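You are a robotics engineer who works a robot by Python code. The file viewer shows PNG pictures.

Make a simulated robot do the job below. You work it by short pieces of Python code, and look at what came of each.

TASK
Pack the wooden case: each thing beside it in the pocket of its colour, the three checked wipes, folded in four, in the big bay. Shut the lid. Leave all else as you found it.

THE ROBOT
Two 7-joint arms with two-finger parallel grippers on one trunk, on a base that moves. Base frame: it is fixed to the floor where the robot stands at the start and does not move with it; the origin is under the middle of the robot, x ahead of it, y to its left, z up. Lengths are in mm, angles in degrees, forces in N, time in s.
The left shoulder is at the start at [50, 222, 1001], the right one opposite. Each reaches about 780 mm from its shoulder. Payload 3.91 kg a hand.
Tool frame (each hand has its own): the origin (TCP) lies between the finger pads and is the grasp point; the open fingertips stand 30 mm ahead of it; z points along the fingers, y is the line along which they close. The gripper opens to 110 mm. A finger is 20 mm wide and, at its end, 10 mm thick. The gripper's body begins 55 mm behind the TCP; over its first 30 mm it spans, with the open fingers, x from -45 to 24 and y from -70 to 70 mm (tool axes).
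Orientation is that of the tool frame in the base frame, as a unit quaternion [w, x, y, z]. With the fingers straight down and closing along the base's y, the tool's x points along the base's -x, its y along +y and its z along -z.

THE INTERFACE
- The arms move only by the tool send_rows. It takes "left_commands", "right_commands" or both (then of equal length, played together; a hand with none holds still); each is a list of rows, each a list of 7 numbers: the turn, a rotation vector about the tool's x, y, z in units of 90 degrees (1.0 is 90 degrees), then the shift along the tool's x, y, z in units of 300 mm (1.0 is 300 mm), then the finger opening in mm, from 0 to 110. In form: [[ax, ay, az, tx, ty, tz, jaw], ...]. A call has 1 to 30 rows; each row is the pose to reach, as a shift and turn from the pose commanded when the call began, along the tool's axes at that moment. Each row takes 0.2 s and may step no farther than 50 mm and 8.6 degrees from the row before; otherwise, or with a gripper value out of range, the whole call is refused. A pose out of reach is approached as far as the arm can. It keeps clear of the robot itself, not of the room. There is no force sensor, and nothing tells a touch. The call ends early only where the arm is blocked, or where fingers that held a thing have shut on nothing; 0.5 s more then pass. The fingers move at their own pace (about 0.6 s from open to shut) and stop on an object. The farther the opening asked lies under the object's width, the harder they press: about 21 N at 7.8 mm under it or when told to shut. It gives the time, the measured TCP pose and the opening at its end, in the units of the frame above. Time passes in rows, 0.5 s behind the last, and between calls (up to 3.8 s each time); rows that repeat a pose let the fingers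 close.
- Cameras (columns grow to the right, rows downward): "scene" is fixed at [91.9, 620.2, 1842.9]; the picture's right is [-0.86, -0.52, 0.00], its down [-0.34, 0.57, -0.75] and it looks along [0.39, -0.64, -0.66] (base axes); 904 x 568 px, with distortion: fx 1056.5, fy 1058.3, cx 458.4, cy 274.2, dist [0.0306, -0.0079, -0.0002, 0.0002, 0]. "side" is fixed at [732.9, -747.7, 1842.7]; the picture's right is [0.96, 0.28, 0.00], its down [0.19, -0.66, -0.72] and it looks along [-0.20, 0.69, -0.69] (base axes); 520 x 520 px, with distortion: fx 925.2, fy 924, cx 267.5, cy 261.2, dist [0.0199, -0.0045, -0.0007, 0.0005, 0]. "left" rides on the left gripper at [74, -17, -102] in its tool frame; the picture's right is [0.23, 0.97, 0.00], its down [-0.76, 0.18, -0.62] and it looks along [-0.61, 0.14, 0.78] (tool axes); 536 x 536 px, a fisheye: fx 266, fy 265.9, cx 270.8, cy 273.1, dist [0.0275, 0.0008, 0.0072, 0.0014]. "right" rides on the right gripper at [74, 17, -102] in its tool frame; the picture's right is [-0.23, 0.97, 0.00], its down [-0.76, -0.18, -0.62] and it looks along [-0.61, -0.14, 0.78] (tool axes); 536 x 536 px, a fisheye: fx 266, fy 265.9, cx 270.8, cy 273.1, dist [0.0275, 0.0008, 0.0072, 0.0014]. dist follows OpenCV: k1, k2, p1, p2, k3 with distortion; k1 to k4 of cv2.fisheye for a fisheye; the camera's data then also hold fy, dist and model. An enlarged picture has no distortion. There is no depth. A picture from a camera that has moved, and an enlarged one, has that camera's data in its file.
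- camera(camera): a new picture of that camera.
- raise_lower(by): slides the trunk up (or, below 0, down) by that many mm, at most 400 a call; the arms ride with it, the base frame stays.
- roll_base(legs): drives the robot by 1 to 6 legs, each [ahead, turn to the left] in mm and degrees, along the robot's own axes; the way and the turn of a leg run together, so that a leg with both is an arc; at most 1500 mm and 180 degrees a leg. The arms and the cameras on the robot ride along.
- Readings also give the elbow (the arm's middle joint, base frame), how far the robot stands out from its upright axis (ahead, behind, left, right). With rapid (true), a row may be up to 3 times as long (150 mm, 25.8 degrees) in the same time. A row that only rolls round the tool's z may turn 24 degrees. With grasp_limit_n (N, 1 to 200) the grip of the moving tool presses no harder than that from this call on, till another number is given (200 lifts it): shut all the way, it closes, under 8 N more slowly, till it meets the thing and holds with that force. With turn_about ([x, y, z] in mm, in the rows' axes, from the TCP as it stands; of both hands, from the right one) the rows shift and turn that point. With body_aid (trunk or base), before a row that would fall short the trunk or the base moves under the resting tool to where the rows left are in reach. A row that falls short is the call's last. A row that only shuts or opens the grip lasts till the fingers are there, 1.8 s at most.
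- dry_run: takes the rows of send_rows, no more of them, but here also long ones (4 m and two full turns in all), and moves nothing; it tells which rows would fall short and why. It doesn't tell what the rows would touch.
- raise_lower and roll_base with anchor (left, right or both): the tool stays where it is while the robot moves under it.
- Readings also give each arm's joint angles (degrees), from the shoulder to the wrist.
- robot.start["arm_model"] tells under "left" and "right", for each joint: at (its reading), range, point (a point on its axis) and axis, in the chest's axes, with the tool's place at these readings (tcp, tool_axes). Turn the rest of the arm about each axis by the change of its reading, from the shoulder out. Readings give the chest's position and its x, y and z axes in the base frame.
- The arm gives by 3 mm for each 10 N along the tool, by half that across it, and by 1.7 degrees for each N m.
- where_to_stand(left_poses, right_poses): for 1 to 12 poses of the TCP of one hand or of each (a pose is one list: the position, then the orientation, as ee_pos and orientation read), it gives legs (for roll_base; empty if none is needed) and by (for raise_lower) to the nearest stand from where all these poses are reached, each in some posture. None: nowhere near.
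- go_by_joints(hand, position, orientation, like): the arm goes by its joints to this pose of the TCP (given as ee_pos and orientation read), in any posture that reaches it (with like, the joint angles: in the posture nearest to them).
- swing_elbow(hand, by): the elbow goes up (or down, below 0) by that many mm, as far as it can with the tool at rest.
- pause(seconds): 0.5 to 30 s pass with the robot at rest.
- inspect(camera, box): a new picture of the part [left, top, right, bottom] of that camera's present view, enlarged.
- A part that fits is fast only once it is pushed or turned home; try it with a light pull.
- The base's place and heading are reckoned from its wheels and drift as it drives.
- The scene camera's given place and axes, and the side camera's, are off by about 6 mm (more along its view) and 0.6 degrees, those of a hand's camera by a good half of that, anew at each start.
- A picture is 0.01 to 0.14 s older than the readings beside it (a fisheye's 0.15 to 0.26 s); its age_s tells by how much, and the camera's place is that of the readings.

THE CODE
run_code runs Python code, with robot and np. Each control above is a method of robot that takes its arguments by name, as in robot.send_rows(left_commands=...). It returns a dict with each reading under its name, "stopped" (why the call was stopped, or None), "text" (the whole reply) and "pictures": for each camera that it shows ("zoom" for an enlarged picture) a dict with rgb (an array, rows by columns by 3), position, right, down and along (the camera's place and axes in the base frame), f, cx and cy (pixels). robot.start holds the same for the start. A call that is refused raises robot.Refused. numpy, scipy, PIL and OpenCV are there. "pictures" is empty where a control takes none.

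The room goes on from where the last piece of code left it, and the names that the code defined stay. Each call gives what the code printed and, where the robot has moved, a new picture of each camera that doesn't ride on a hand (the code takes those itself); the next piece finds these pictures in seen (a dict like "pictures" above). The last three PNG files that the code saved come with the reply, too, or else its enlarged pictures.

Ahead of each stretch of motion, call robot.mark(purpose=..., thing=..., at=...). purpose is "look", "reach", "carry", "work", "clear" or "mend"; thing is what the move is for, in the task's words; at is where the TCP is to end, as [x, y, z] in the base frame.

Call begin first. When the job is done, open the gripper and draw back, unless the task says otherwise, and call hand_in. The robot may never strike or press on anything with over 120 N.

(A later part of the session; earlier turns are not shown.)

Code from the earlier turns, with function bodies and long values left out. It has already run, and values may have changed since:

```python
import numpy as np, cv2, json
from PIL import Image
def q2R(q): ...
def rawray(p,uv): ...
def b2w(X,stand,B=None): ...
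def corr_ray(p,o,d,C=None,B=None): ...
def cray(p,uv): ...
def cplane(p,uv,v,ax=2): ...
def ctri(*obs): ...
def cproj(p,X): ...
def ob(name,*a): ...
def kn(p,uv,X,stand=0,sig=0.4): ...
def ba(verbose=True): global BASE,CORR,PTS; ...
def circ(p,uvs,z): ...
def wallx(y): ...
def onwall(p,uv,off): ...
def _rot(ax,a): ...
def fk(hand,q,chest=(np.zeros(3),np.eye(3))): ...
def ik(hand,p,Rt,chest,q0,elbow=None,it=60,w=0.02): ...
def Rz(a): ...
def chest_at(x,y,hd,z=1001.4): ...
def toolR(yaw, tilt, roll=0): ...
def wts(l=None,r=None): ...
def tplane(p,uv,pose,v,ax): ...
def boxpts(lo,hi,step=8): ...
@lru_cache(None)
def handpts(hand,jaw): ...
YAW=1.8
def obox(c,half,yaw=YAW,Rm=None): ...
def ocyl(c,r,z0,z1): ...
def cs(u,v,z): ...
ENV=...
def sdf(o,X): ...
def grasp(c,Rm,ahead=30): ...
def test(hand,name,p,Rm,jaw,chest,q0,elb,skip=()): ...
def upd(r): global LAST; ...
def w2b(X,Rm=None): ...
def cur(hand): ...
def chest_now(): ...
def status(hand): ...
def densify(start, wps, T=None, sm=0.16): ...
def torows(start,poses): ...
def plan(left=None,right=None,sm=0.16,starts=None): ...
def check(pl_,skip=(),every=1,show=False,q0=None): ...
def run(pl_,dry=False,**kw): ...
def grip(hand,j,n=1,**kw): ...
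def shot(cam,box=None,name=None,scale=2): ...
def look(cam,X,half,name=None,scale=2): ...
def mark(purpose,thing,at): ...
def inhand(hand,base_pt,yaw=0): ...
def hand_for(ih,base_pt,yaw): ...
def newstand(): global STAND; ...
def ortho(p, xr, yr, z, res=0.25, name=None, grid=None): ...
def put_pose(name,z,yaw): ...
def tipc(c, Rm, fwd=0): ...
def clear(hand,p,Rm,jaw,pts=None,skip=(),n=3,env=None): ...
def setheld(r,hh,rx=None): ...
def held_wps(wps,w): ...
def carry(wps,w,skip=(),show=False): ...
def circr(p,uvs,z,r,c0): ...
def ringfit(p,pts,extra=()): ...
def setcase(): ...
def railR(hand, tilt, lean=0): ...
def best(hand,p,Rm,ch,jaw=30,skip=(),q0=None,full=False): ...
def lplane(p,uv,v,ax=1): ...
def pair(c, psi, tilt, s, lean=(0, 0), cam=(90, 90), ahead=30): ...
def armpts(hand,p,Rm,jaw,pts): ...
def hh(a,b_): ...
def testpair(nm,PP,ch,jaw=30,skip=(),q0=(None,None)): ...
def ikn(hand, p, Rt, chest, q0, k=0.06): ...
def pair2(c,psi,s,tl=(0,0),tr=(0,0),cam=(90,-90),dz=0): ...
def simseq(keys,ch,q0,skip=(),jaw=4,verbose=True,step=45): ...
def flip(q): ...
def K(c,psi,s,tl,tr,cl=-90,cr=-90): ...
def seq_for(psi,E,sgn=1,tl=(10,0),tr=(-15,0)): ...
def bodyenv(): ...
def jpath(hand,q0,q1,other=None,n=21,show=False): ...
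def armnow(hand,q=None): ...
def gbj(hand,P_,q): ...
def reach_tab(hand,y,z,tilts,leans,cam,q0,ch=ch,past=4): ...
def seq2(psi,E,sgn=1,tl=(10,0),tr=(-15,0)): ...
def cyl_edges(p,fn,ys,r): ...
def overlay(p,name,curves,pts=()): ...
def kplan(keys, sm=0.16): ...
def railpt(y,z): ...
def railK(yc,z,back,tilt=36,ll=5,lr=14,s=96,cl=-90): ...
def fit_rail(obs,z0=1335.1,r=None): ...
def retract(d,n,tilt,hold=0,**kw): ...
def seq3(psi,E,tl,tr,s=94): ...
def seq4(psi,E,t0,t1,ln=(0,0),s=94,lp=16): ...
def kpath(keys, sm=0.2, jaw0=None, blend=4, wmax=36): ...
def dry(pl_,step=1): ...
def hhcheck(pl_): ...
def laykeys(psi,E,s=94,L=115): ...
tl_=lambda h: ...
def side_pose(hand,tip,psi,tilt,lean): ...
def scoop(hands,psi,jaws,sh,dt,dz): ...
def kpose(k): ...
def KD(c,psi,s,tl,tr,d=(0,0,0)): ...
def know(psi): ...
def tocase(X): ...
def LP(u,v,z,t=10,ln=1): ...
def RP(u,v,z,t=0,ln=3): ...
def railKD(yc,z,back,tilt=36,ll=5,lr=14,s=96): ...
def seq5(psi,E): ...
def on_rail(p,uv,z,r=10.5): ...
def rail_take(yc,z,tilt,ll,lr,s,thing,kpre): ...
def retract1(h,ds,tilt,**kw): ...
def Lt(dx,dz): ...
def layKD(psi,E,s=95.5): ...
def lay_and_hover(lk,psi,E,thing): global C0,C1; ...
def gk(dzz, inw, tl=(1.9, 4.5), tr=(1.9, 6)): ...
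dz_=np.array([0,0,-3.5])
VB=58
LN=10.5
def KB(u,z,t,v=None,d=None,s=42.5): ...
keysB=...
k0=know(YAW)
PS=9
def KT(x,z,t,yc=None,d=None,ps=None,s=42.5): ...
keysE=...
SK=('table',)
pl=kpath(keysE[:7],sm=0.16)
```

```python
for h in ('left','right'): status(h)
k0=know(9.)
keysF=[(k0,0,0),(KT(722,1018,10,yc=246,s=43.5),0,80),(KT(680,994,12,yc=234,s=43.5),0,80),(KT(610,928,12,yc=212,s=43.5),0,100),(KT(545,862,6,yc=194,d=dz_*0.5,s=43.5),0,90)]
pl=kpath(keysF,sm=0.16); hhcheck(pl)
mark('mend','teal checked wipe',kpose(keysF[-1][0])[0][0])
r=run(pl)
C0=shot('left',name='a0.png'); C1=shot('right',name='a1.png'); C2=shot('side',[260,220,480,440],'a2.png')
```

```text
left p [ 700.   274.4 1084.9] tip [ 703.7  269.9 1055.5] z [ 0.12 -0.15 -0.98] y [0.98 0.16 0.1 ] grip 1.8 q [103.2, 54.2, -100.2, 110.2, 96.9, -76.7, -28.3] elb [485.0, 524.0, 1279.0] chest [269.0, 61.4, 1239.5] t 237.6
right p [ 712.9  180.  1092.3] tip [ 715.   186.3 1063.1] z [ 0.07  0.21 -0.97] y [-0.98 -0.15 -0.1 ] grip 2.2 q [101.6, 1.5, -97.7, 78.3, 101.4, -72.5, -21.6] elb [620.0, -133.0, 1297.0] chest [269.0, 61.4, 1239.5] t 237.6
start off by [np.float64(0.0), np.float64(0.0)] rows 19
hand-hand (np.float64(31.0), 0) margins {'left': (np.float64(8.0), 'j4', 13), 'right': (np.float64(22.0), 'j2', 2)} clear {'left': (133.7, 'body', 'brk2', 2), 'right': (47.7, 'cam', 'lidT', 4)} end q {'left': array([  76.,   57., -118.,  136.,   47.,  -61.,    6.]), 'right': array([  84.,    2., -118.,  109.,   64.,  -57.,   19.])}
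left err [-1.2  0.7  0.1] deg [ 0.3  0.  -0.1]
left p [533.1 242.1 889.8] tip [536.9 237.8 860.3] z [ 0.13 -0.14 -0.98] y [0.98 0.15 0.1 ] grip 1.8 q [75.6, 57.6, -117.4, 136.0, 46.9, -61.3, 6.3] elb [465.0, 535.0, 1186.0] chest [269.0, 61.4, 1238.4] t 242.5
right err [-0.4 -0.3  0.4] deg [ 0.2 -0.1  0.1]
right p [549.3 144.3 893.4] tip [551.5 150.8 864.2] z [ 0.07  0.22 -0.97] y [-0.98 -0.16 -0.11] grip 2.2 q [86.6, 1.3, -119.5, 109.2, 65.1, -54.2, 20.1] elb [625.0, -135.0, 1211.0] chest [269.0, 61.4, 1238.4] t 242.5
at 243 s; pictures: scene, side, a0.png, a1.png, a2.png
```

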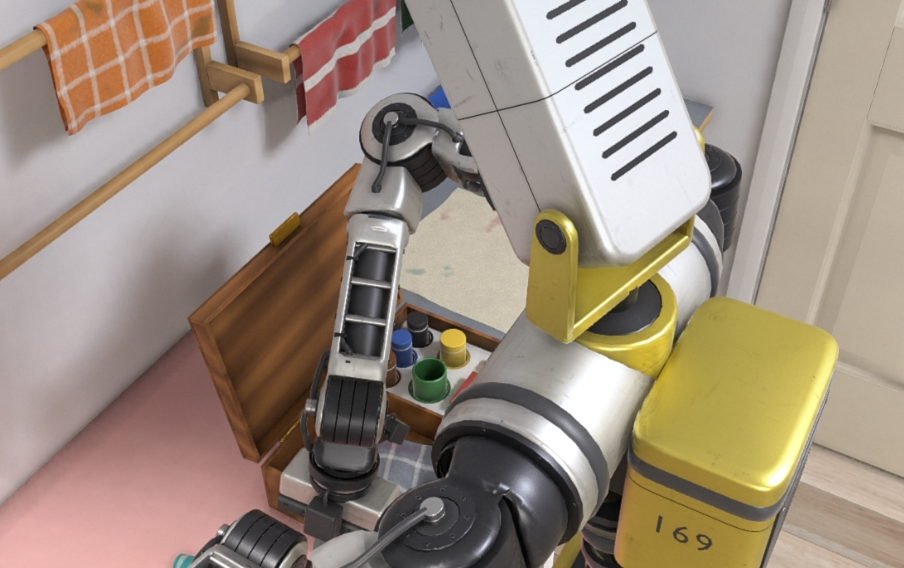

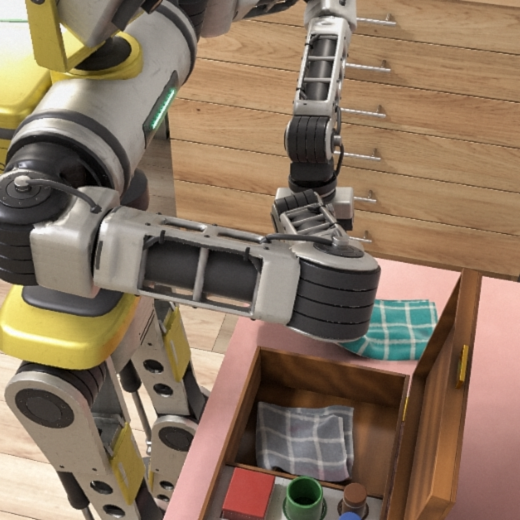

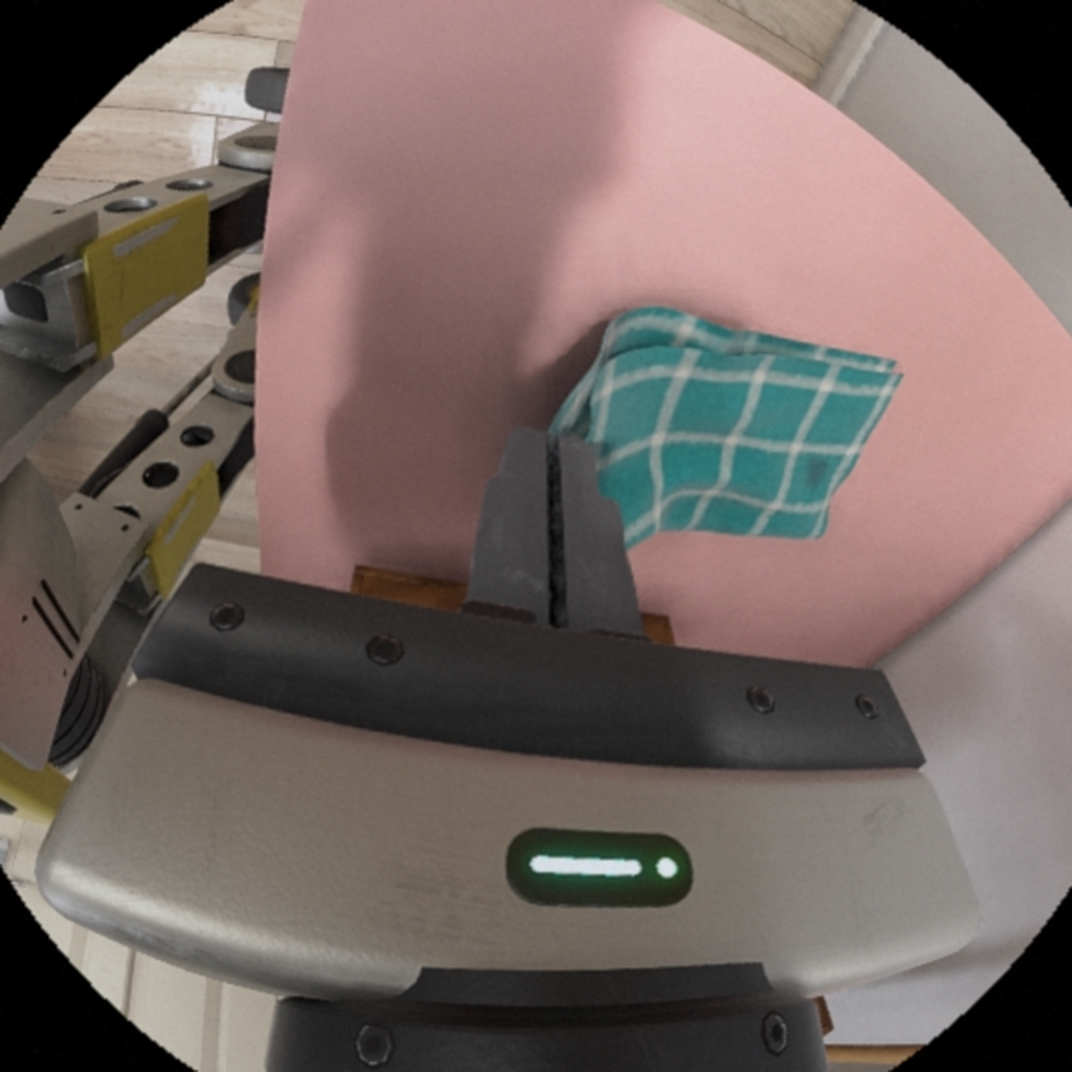

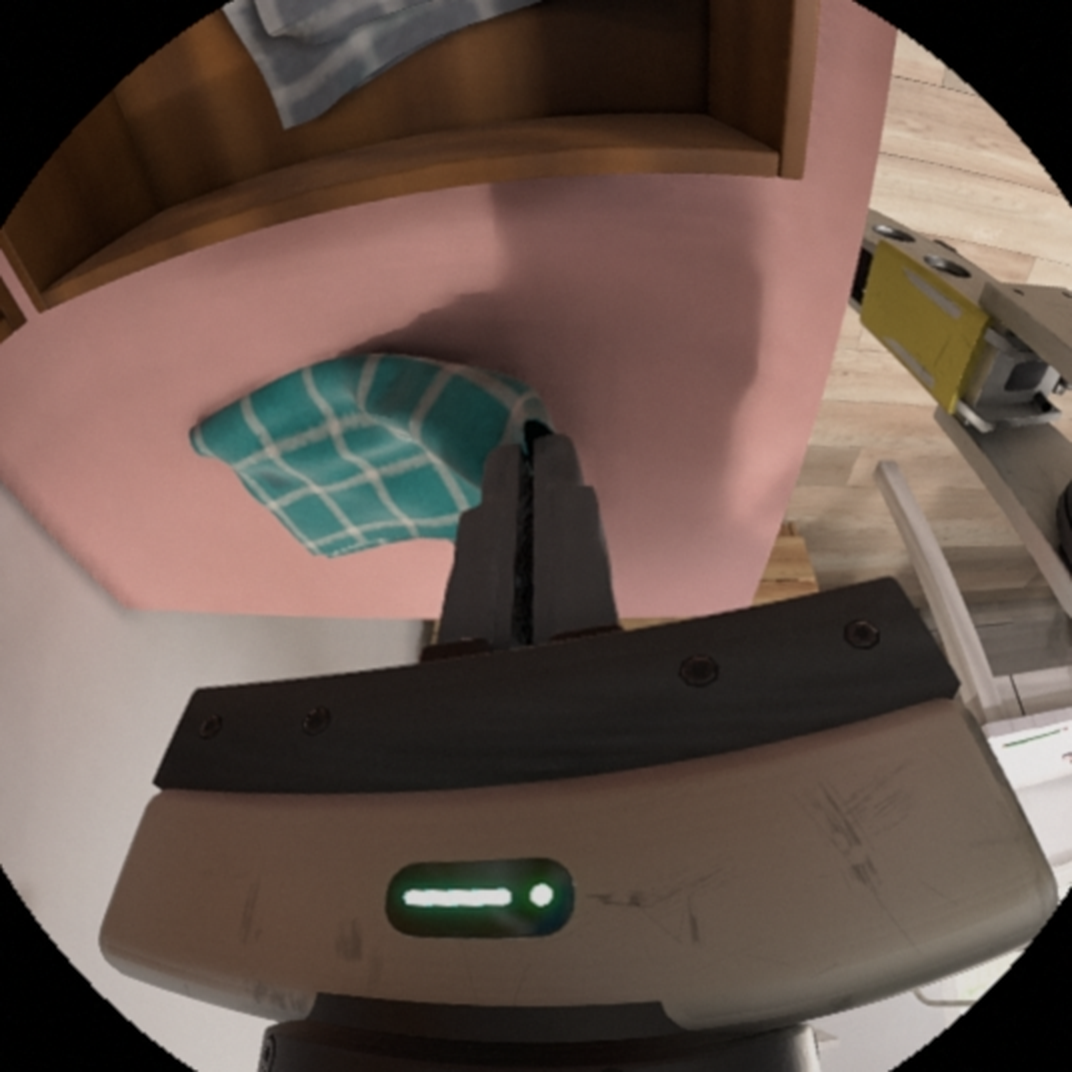

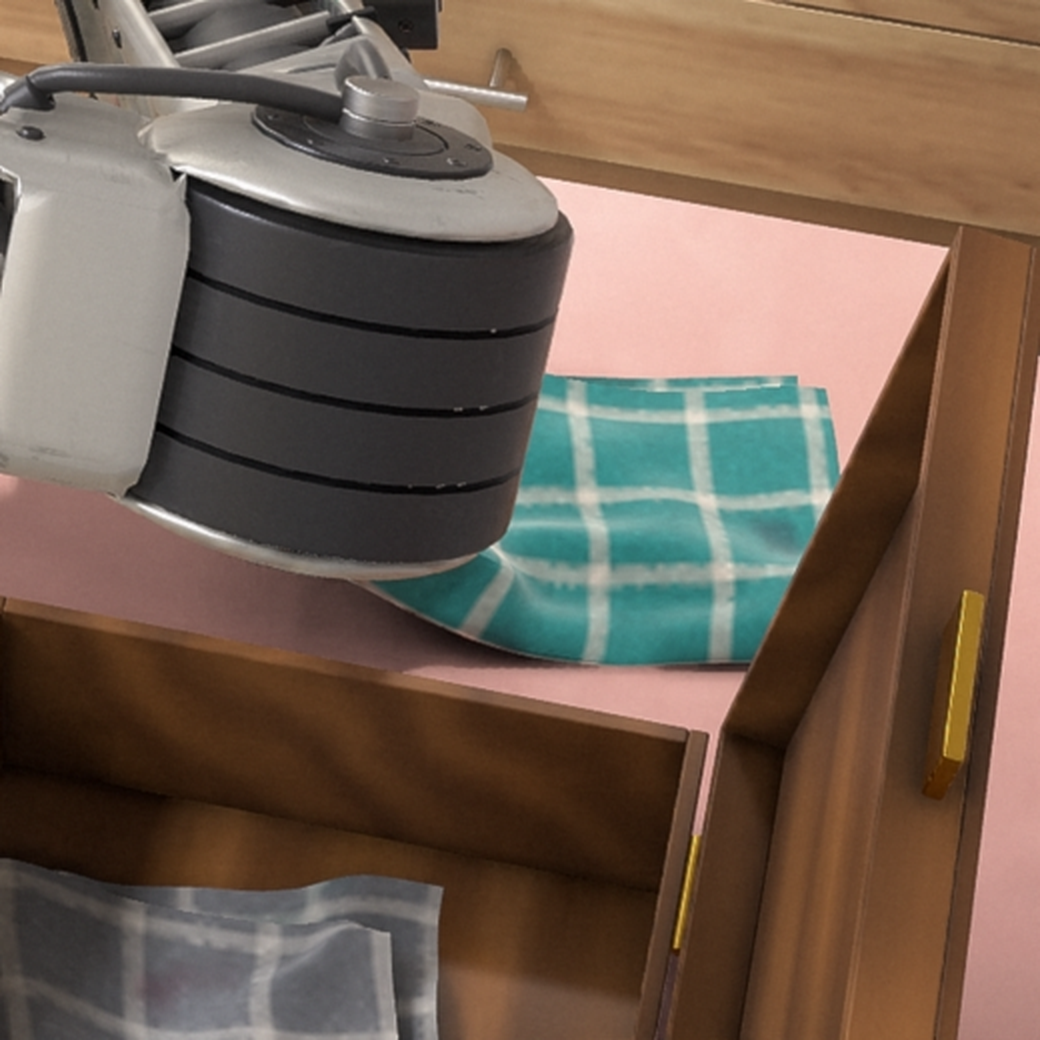

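```python
print('L1',ctri((C0,(897,361)),(C2,(797,376))),cplane(C0,(897,361),780))
print('L2',ctri((C0,(903,374)),(C2,(826,388))),cplane(C0,(903,374),781))
print('fold',ctri((C0,(820,538)),(C1,(192,438))))
Image.fromarray(ortho(C0,(540,760),(120,330),781,0.25,None,20)).save('a0.png')
D2=look('left',tl_('left')-[0,0,25],70,'a1.png')
```

```text
L1 (array([704.1, 301.3, 779.6]), [0.8, 0.8]) [702.82 300.94 780.  ]
L2 (array([714.1, 297.8, 779.7]), [1.2, 1.2]) [711.12 297.4  781.  ]
fold (array([744.6, 187.9, 786.7]), [0.8, 0.8])
at 243 s; pictures: a0.png, a1.png
```

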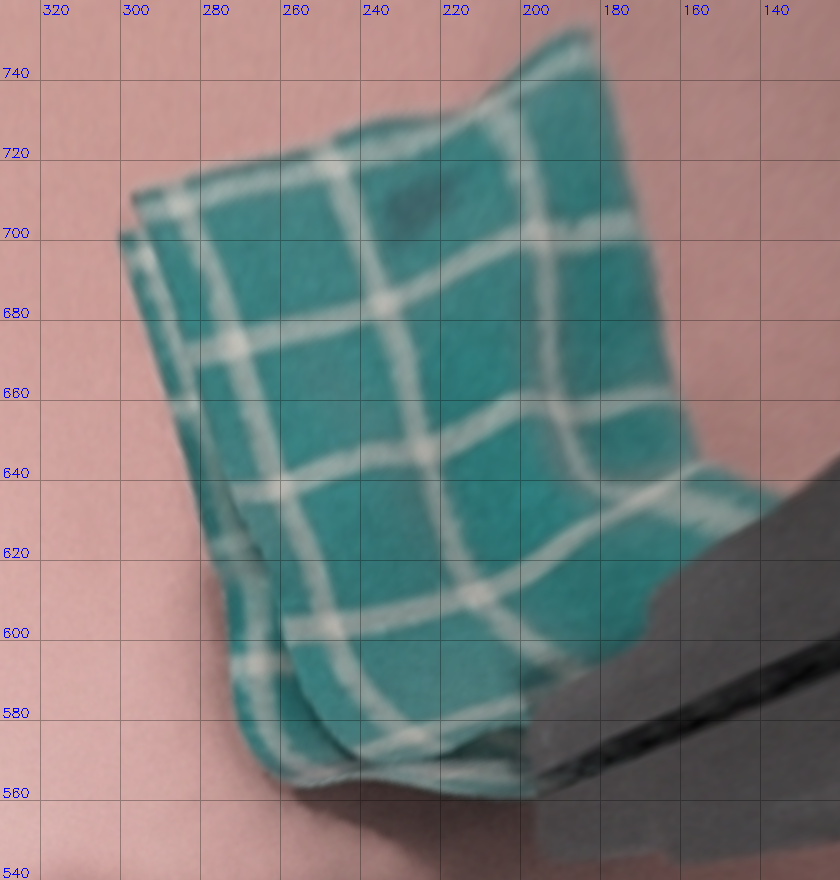

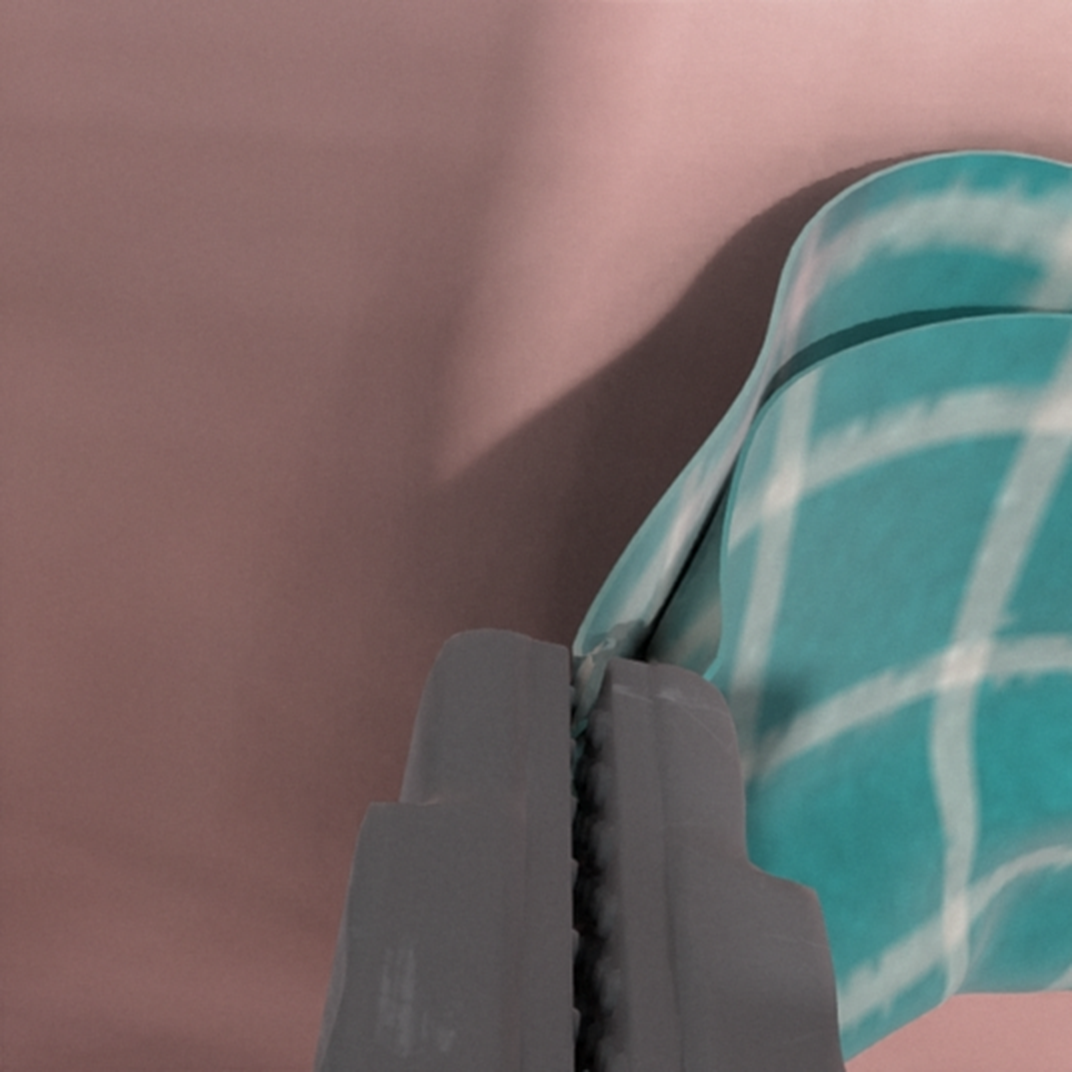

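```python
import inspect as _ins
for h in ('left','right'):
    status(h)
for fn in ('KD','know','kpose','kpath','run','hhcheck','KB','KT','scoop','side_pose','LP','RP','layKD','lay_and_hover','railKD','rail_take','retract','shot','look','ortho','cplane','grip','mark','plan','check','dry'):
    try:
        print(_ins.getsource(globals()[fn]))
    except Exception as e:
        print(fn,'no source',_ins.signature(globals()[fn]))
```

```text
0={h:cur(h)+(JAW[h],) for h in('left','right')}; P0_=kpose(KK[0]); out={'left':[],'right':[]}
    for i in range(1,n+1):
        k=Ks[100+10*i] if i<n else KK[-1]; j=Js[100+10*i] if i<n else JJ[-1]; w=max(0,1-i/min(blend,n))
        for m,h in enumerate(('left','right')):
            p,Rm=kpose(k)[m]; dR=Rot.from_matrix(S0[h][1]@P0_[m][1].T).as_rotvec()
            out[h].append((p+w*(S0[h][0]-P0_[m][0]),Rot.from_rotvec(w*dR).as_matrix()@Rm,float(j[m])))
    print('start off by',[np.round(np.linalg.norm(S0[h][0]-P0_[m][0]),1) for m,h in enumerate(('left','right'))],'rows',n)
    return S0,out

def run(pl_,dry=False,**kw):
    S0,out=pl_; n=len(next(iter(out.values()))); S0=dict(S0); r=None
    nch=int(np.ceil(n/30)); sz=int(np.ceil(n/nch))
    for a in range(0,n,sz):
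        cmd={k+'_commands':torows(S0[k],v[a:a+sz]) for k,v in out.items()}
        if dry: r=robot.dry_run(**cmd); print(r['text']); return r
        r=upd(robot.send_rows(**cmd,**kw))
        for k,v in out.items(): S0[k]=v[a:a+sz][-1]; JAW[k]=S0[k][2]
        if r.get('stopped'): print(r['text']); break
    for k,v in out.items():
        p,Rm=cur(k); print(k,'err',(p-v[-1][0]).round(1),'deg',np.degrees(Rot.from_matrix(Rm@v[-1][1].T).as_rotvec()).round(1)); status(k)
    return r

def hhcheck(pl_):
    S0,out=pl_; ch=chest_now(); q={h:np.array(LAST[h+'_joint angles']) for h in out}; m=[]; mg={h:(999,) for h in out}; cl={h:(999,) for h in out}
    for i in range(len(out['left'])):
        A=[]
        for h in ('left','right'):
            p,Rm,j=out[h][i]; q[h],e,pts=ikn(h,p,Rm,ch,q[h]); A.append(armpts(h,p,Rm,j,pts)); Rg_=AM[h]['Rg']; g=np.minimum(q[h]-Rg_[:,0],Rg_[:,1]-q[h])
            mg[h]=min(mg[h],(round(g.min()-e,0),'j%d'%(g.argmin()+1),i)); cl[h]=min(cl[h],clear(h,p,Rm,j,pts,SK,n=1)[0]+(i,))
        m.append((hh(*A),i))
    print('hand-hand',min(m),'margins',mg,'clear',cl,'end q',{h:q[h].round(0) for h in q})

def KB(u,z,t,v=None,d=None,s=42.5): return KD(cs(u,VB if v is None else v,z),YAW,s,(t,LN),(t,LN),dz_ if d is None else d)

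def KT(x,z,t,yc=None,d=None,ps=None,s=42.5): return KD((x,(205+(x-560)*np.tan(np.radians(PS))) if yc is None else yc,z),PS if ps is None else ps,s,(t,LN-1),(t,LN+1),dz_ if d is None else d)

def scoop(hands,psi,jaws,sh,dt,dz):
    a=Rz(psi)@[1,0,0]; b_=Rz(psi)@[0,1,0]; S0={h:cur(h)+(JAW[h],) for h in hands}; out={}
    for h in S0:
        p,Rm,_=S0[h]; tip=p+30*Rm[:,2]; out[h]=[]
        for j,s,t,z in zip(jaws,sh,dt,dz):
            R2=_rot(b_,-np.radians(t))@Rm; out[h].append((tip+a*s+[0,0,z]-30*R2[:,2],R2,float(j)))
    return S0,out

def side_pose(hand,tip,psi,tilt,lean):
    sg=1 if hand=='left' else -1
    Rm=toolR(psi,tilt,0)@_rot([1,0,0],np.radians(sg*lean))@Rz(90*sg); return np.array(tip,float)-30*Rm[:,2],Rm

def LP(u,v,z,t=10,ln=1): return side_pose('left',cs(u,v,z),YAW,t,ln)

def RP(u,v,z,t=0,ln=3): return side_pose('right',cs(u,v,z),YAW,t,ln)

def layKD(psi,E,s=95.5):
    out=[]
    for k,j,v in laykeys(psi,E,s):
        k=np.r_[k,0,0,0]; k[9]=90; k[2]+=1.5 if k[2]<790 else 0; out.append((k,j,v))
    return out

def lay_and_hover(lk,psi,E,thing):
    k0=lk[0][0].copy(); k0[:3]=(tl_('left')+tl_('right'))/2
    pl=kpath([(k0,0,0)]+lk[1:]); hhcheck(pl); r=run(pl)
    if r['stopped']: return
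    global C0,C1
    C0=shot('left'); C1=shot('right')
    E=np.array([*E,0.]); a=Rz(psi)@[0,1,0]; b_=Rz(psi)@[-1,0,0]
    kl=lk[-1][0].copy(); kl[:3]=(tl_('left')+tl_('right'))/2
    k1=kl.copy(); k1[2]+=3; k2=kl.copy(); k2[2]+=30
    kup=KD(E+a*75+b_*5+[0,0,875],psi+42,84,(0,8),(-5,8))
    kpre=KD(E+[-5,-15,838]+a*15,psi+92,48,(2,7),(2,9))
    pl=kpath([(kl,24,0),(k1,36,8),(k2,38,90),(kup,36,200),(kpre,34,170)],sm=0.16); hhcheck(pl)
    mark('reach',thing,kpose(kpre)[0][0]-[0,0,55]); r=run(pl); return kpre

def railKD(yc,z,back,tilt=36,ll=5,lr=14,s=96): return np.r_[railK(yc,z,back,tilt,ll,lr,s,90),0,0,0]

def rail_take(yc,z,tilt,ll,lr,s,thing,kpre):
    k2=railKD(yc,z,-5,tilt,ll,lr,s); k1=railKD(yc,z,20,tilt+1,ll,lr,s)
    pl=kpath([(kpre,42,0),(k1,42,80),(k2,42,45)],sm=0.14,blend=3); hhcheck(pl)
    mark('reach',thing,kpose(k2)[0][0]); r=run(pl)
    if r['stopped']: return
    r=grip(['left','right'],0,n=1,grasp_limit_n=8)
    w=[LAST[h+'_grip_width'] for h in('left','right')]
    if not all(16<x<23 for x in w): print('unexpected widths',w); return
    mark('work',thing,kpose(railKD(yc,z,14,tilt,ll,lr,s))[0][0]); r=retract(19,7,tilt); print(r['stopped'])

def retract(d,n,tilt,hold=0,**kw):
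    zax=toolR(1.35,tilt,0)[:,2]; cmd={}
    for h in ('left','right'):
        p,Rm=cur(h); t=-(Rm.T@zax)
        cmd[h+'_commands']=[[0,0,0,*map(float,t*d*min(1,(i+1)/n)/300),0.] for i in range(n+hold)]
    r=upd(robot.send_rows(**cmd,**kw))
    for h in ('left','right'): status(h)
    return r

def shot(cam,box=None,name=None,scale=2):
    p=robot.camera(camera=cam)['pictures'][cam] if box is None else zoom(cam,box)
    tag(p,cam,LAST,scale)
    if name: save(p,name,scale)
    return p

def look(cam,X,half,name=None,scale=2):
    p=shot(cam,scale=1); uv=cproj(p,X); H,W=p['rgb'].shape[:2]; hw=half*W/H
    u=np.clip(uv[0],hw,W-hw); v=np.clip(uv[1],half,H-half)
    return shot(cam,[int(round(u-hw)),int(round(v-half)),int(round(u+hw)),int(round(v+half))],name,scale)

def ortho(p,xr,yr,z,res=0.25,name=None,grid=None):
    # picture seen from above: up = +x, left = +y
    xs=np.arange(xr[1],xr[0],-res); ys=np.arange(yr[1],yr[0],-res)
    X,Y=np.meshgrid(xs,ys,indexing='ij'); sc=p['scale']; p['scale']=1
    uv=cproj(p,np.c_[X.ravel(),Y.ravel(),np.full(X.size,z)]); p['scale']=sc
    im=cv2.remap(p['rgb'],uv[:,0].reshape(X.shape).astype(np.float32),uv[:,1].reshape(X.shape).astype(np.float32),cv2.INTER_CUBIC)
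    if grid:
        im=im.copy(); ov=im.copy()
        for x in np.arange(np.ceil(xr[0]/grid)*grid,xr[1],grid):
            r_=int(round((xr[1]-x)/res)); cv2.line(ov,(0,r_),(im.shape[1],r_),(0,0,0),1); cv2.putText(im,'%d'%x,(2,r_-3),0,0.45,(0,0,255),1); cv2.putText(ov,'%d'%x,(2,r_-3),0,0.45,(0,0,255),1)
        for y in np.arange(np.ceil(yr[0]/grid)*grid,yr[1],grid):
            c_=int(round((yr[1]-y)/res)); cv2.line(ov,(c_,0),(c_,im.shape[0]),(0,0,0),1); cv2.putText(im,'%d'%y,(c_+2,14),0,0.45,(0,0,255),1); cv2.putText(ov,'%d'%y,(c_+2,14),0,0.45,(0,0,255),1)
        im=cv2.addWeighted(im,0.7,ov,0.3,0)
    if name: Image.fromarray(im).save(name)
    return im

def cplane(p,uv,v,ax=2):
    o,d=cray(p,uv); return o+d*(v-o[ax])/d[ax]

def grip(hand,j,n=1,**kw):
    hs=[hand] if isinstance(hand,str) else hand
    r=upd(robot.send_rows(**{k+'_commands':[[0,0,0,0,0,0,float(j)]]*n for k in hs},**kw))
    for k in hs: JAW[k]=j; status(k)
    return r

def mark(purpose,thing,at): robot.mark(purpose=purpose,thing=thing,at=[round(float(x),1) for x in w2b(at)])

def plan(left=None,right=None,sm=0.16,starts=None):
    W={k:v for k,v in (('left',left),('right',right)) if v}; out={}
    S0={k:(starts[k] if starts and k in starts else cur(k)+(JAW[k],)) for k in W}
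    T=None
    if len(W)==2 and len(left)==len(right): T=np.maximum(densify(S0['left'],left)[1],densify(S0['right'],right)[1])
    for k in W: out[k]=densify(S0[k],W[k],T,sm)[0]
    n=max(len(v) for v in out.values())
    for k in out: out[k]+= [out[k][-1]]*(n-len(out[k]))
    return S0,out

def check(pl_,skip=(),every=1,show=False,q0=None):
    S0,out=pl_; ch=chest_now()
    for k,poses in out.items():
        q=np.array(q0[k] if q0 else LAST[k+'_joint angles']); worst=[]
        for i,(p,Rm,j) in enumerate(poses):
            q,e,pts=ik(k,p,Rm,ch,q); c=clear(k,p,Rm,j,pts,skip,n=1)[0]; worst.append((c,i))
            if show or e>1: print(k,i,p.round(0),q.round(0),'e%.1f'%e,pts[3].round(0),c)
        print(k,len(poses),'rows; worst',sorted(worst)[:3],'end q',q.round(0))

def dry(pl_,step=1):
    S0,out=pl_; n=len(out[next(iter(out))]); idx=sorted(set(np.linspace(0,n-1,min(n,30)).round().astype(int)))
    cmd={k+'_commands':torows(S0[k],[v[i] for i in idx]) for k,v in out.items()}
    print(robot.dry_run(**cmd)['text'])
at 243 s; pictures: none, as the robot has not moved
```

```python
for h in ('left','right'):
    status(h)
print(SK, list(ENV.keys()))
pS=shot('scene',name='a.png',scale=1); pL=shot('left',name='b.png'); pR=shot('right',name='c.png')
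```

```text
left p [533.1 242.1 889.8] tip [536.9 237.8 860.3] z [ 0.13 -0.14 -0.98] y [0.98 0.15 0.1 ] grip 1.8 q [75.6, 57.6, -117.4, 136.0, 46.9, -61.3, 6.3] elb [465.0, 535.0, 1186.0] chest [269.0, 61.4, 1238.4] t 242.5
right p [549.3 144.3 893.4] tip [551.5 150.8 864.2] z [ 0.07  0.22 -0.97] y [-0.98 -0.16 -0.11] grip 2.2 q [86.6, 1.3, -119.5, 109.2, 65.1, -54.2, 20.1] elb [625.0, -135.0, 1211.0] chest [269.0, 61.4, 1238.4] t 242.5
('table',) ['table', 'table2', 'wall', 'cF', 'cB', 'cL', 'cR', 'foam', 'div', 'cfloor', 'lidP', 'lidL', 'lidR', 'lidT', 'lidB', 'latch', 'railU', 'railL', 'brk1', 'brk2', 'brk3', 'brk4', 'orange', 'black', 'grey', 'blue', 'yellow', 'brown', 'red', 'green']
at 243 s; pictures: a.png, b.png, c.png
```

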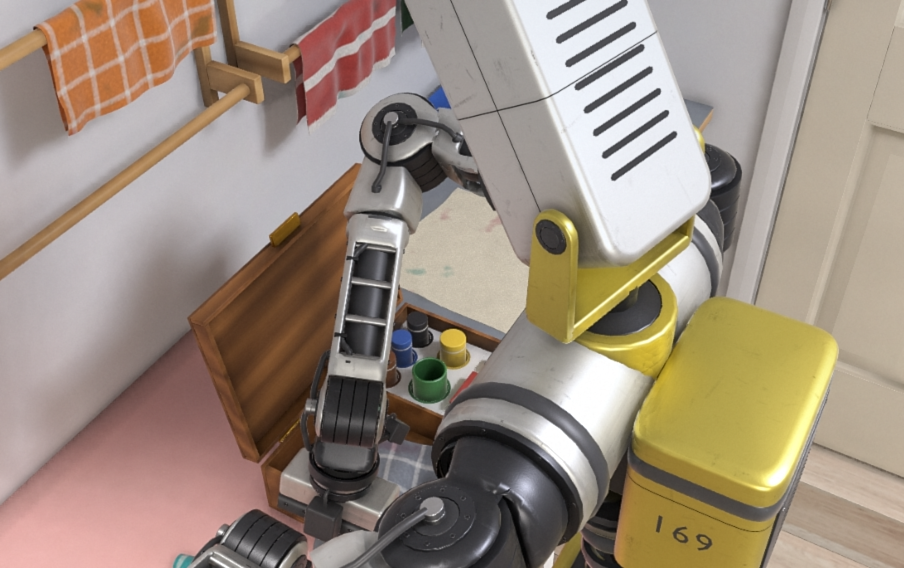

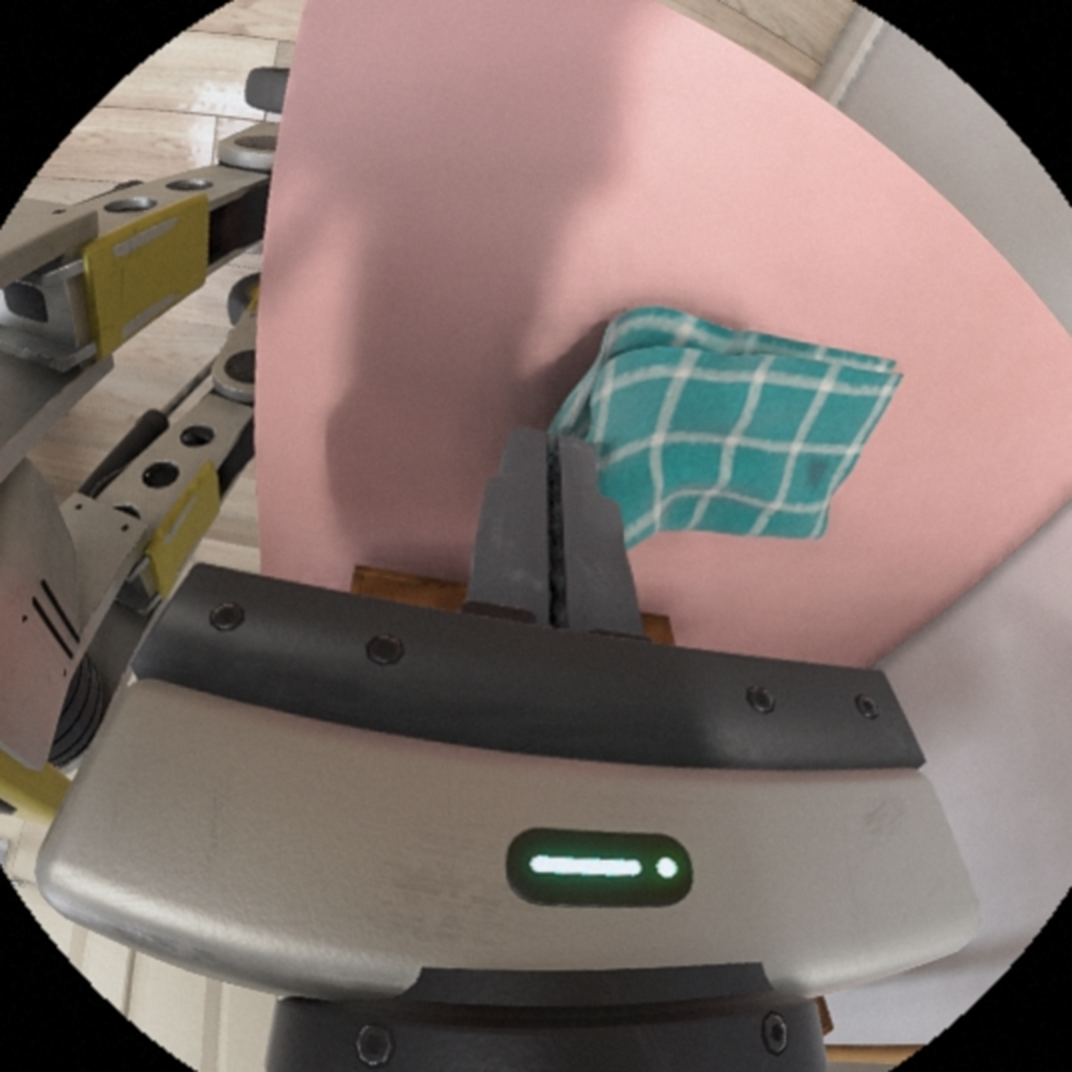

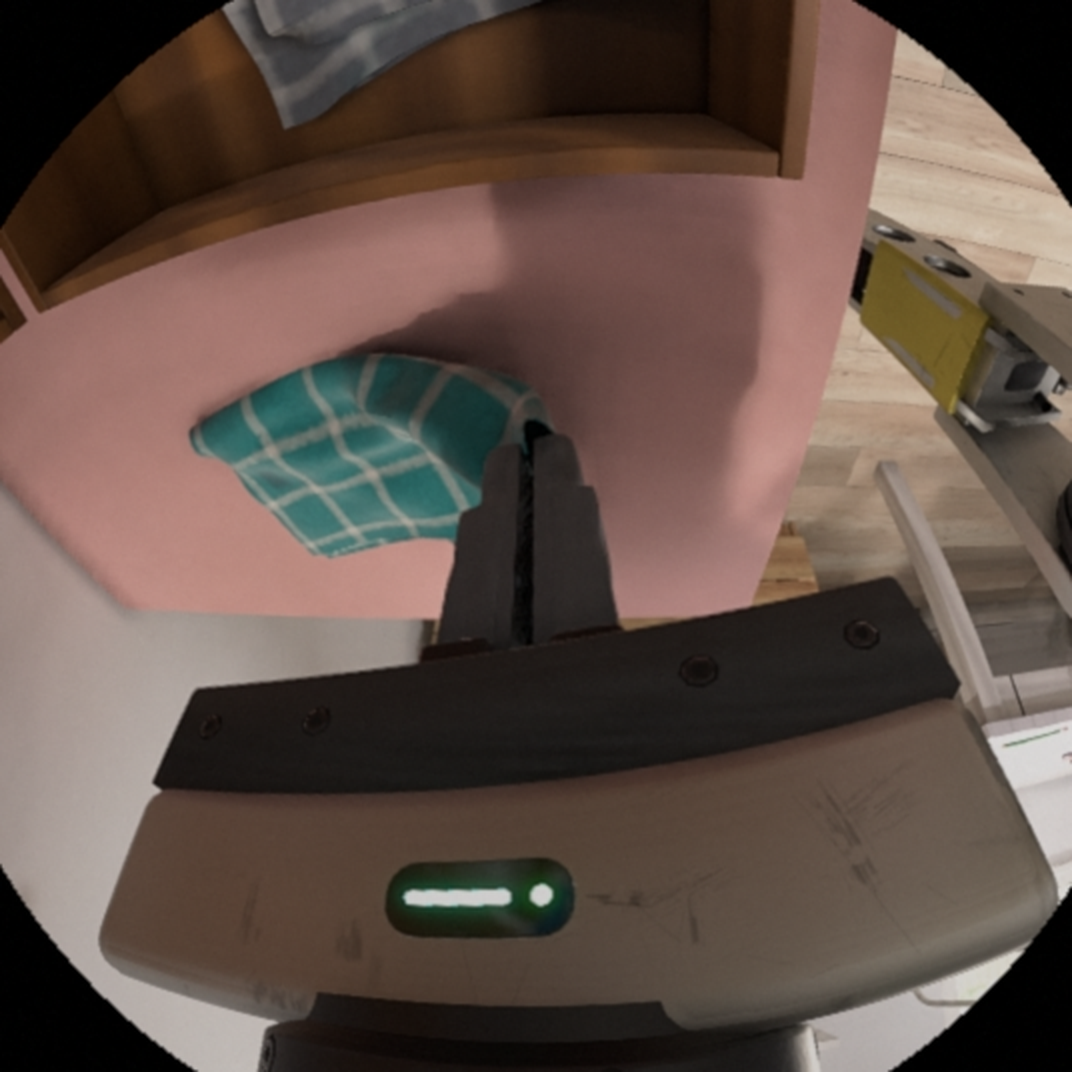

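```python
def KP(tl,tr,psi,al,ar):
    tl=np.array(tl,float); tr=np.array(tr,float); b_=Rz(psi)@[0,1,0]; s=(tl-tr)@b_/2
    return KD((tl+tr)/2,psi,s,al,ar,(tl-tr)/2-s*b_)
k0=know(9); print(k0.round(1))
keys=[(k0,0,0),(KP((590,250,876),(612,166,885),12,(3,9),(3,12)),0,120),(KP((645,263.5,858),(676,183,867),15,(-3,9),(-3,12)),0,120),
      (KP((674,271,822),(711,194,826),16.5,(-8,9),(-8,12)),0,100),(KP((681,273,797),(722,198,797),16.5,(-10,9),(-10,12)),0,60)]
pl=kpath(keys); SK=('table',); hhcheck(pl); dry(pl)
look('left',(560,240,830),70,'a.png'); look('right',(570,160,830),70,'b.png')
```

```text
[544.2 194.3 862.3   9.   44.1   6.    9.2   6.1  11.6  90.  -90.   -0.4  -0.1  -1.9]
start off by [np.float64(0.0), np.float64(0.0)] rows 15
hand-hand (np.float64(29.0), 11) margins {'left': (np.float64(9.0), 'j4', 0), 'right': (np.float64(-8.0), 'j2', 13)} clear {'left': (151.9, 'drum', 'brk2', 11), 'right': (-6.7, 'fore', 'lidL', 14)} end q {'left': array([  74.,   42., -110.,   85.,   95.,  -56.,  -35.]), 'right': array([ 64., -20., -96.,  22.,  94., -70., -63.])}
right hand would fall short: row 12, 13, 14, 15 (row 12: joint 2 at its end (1 is at the shoulder); short by 7.0 mm and 0.0 degrees; the last pose is in reach with the trunk moved by -50.0 mm; with body_aid the robot looks for a place from which the rows are in reach)
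at 243 s; pictures: scene, side, a.png, b.png
```

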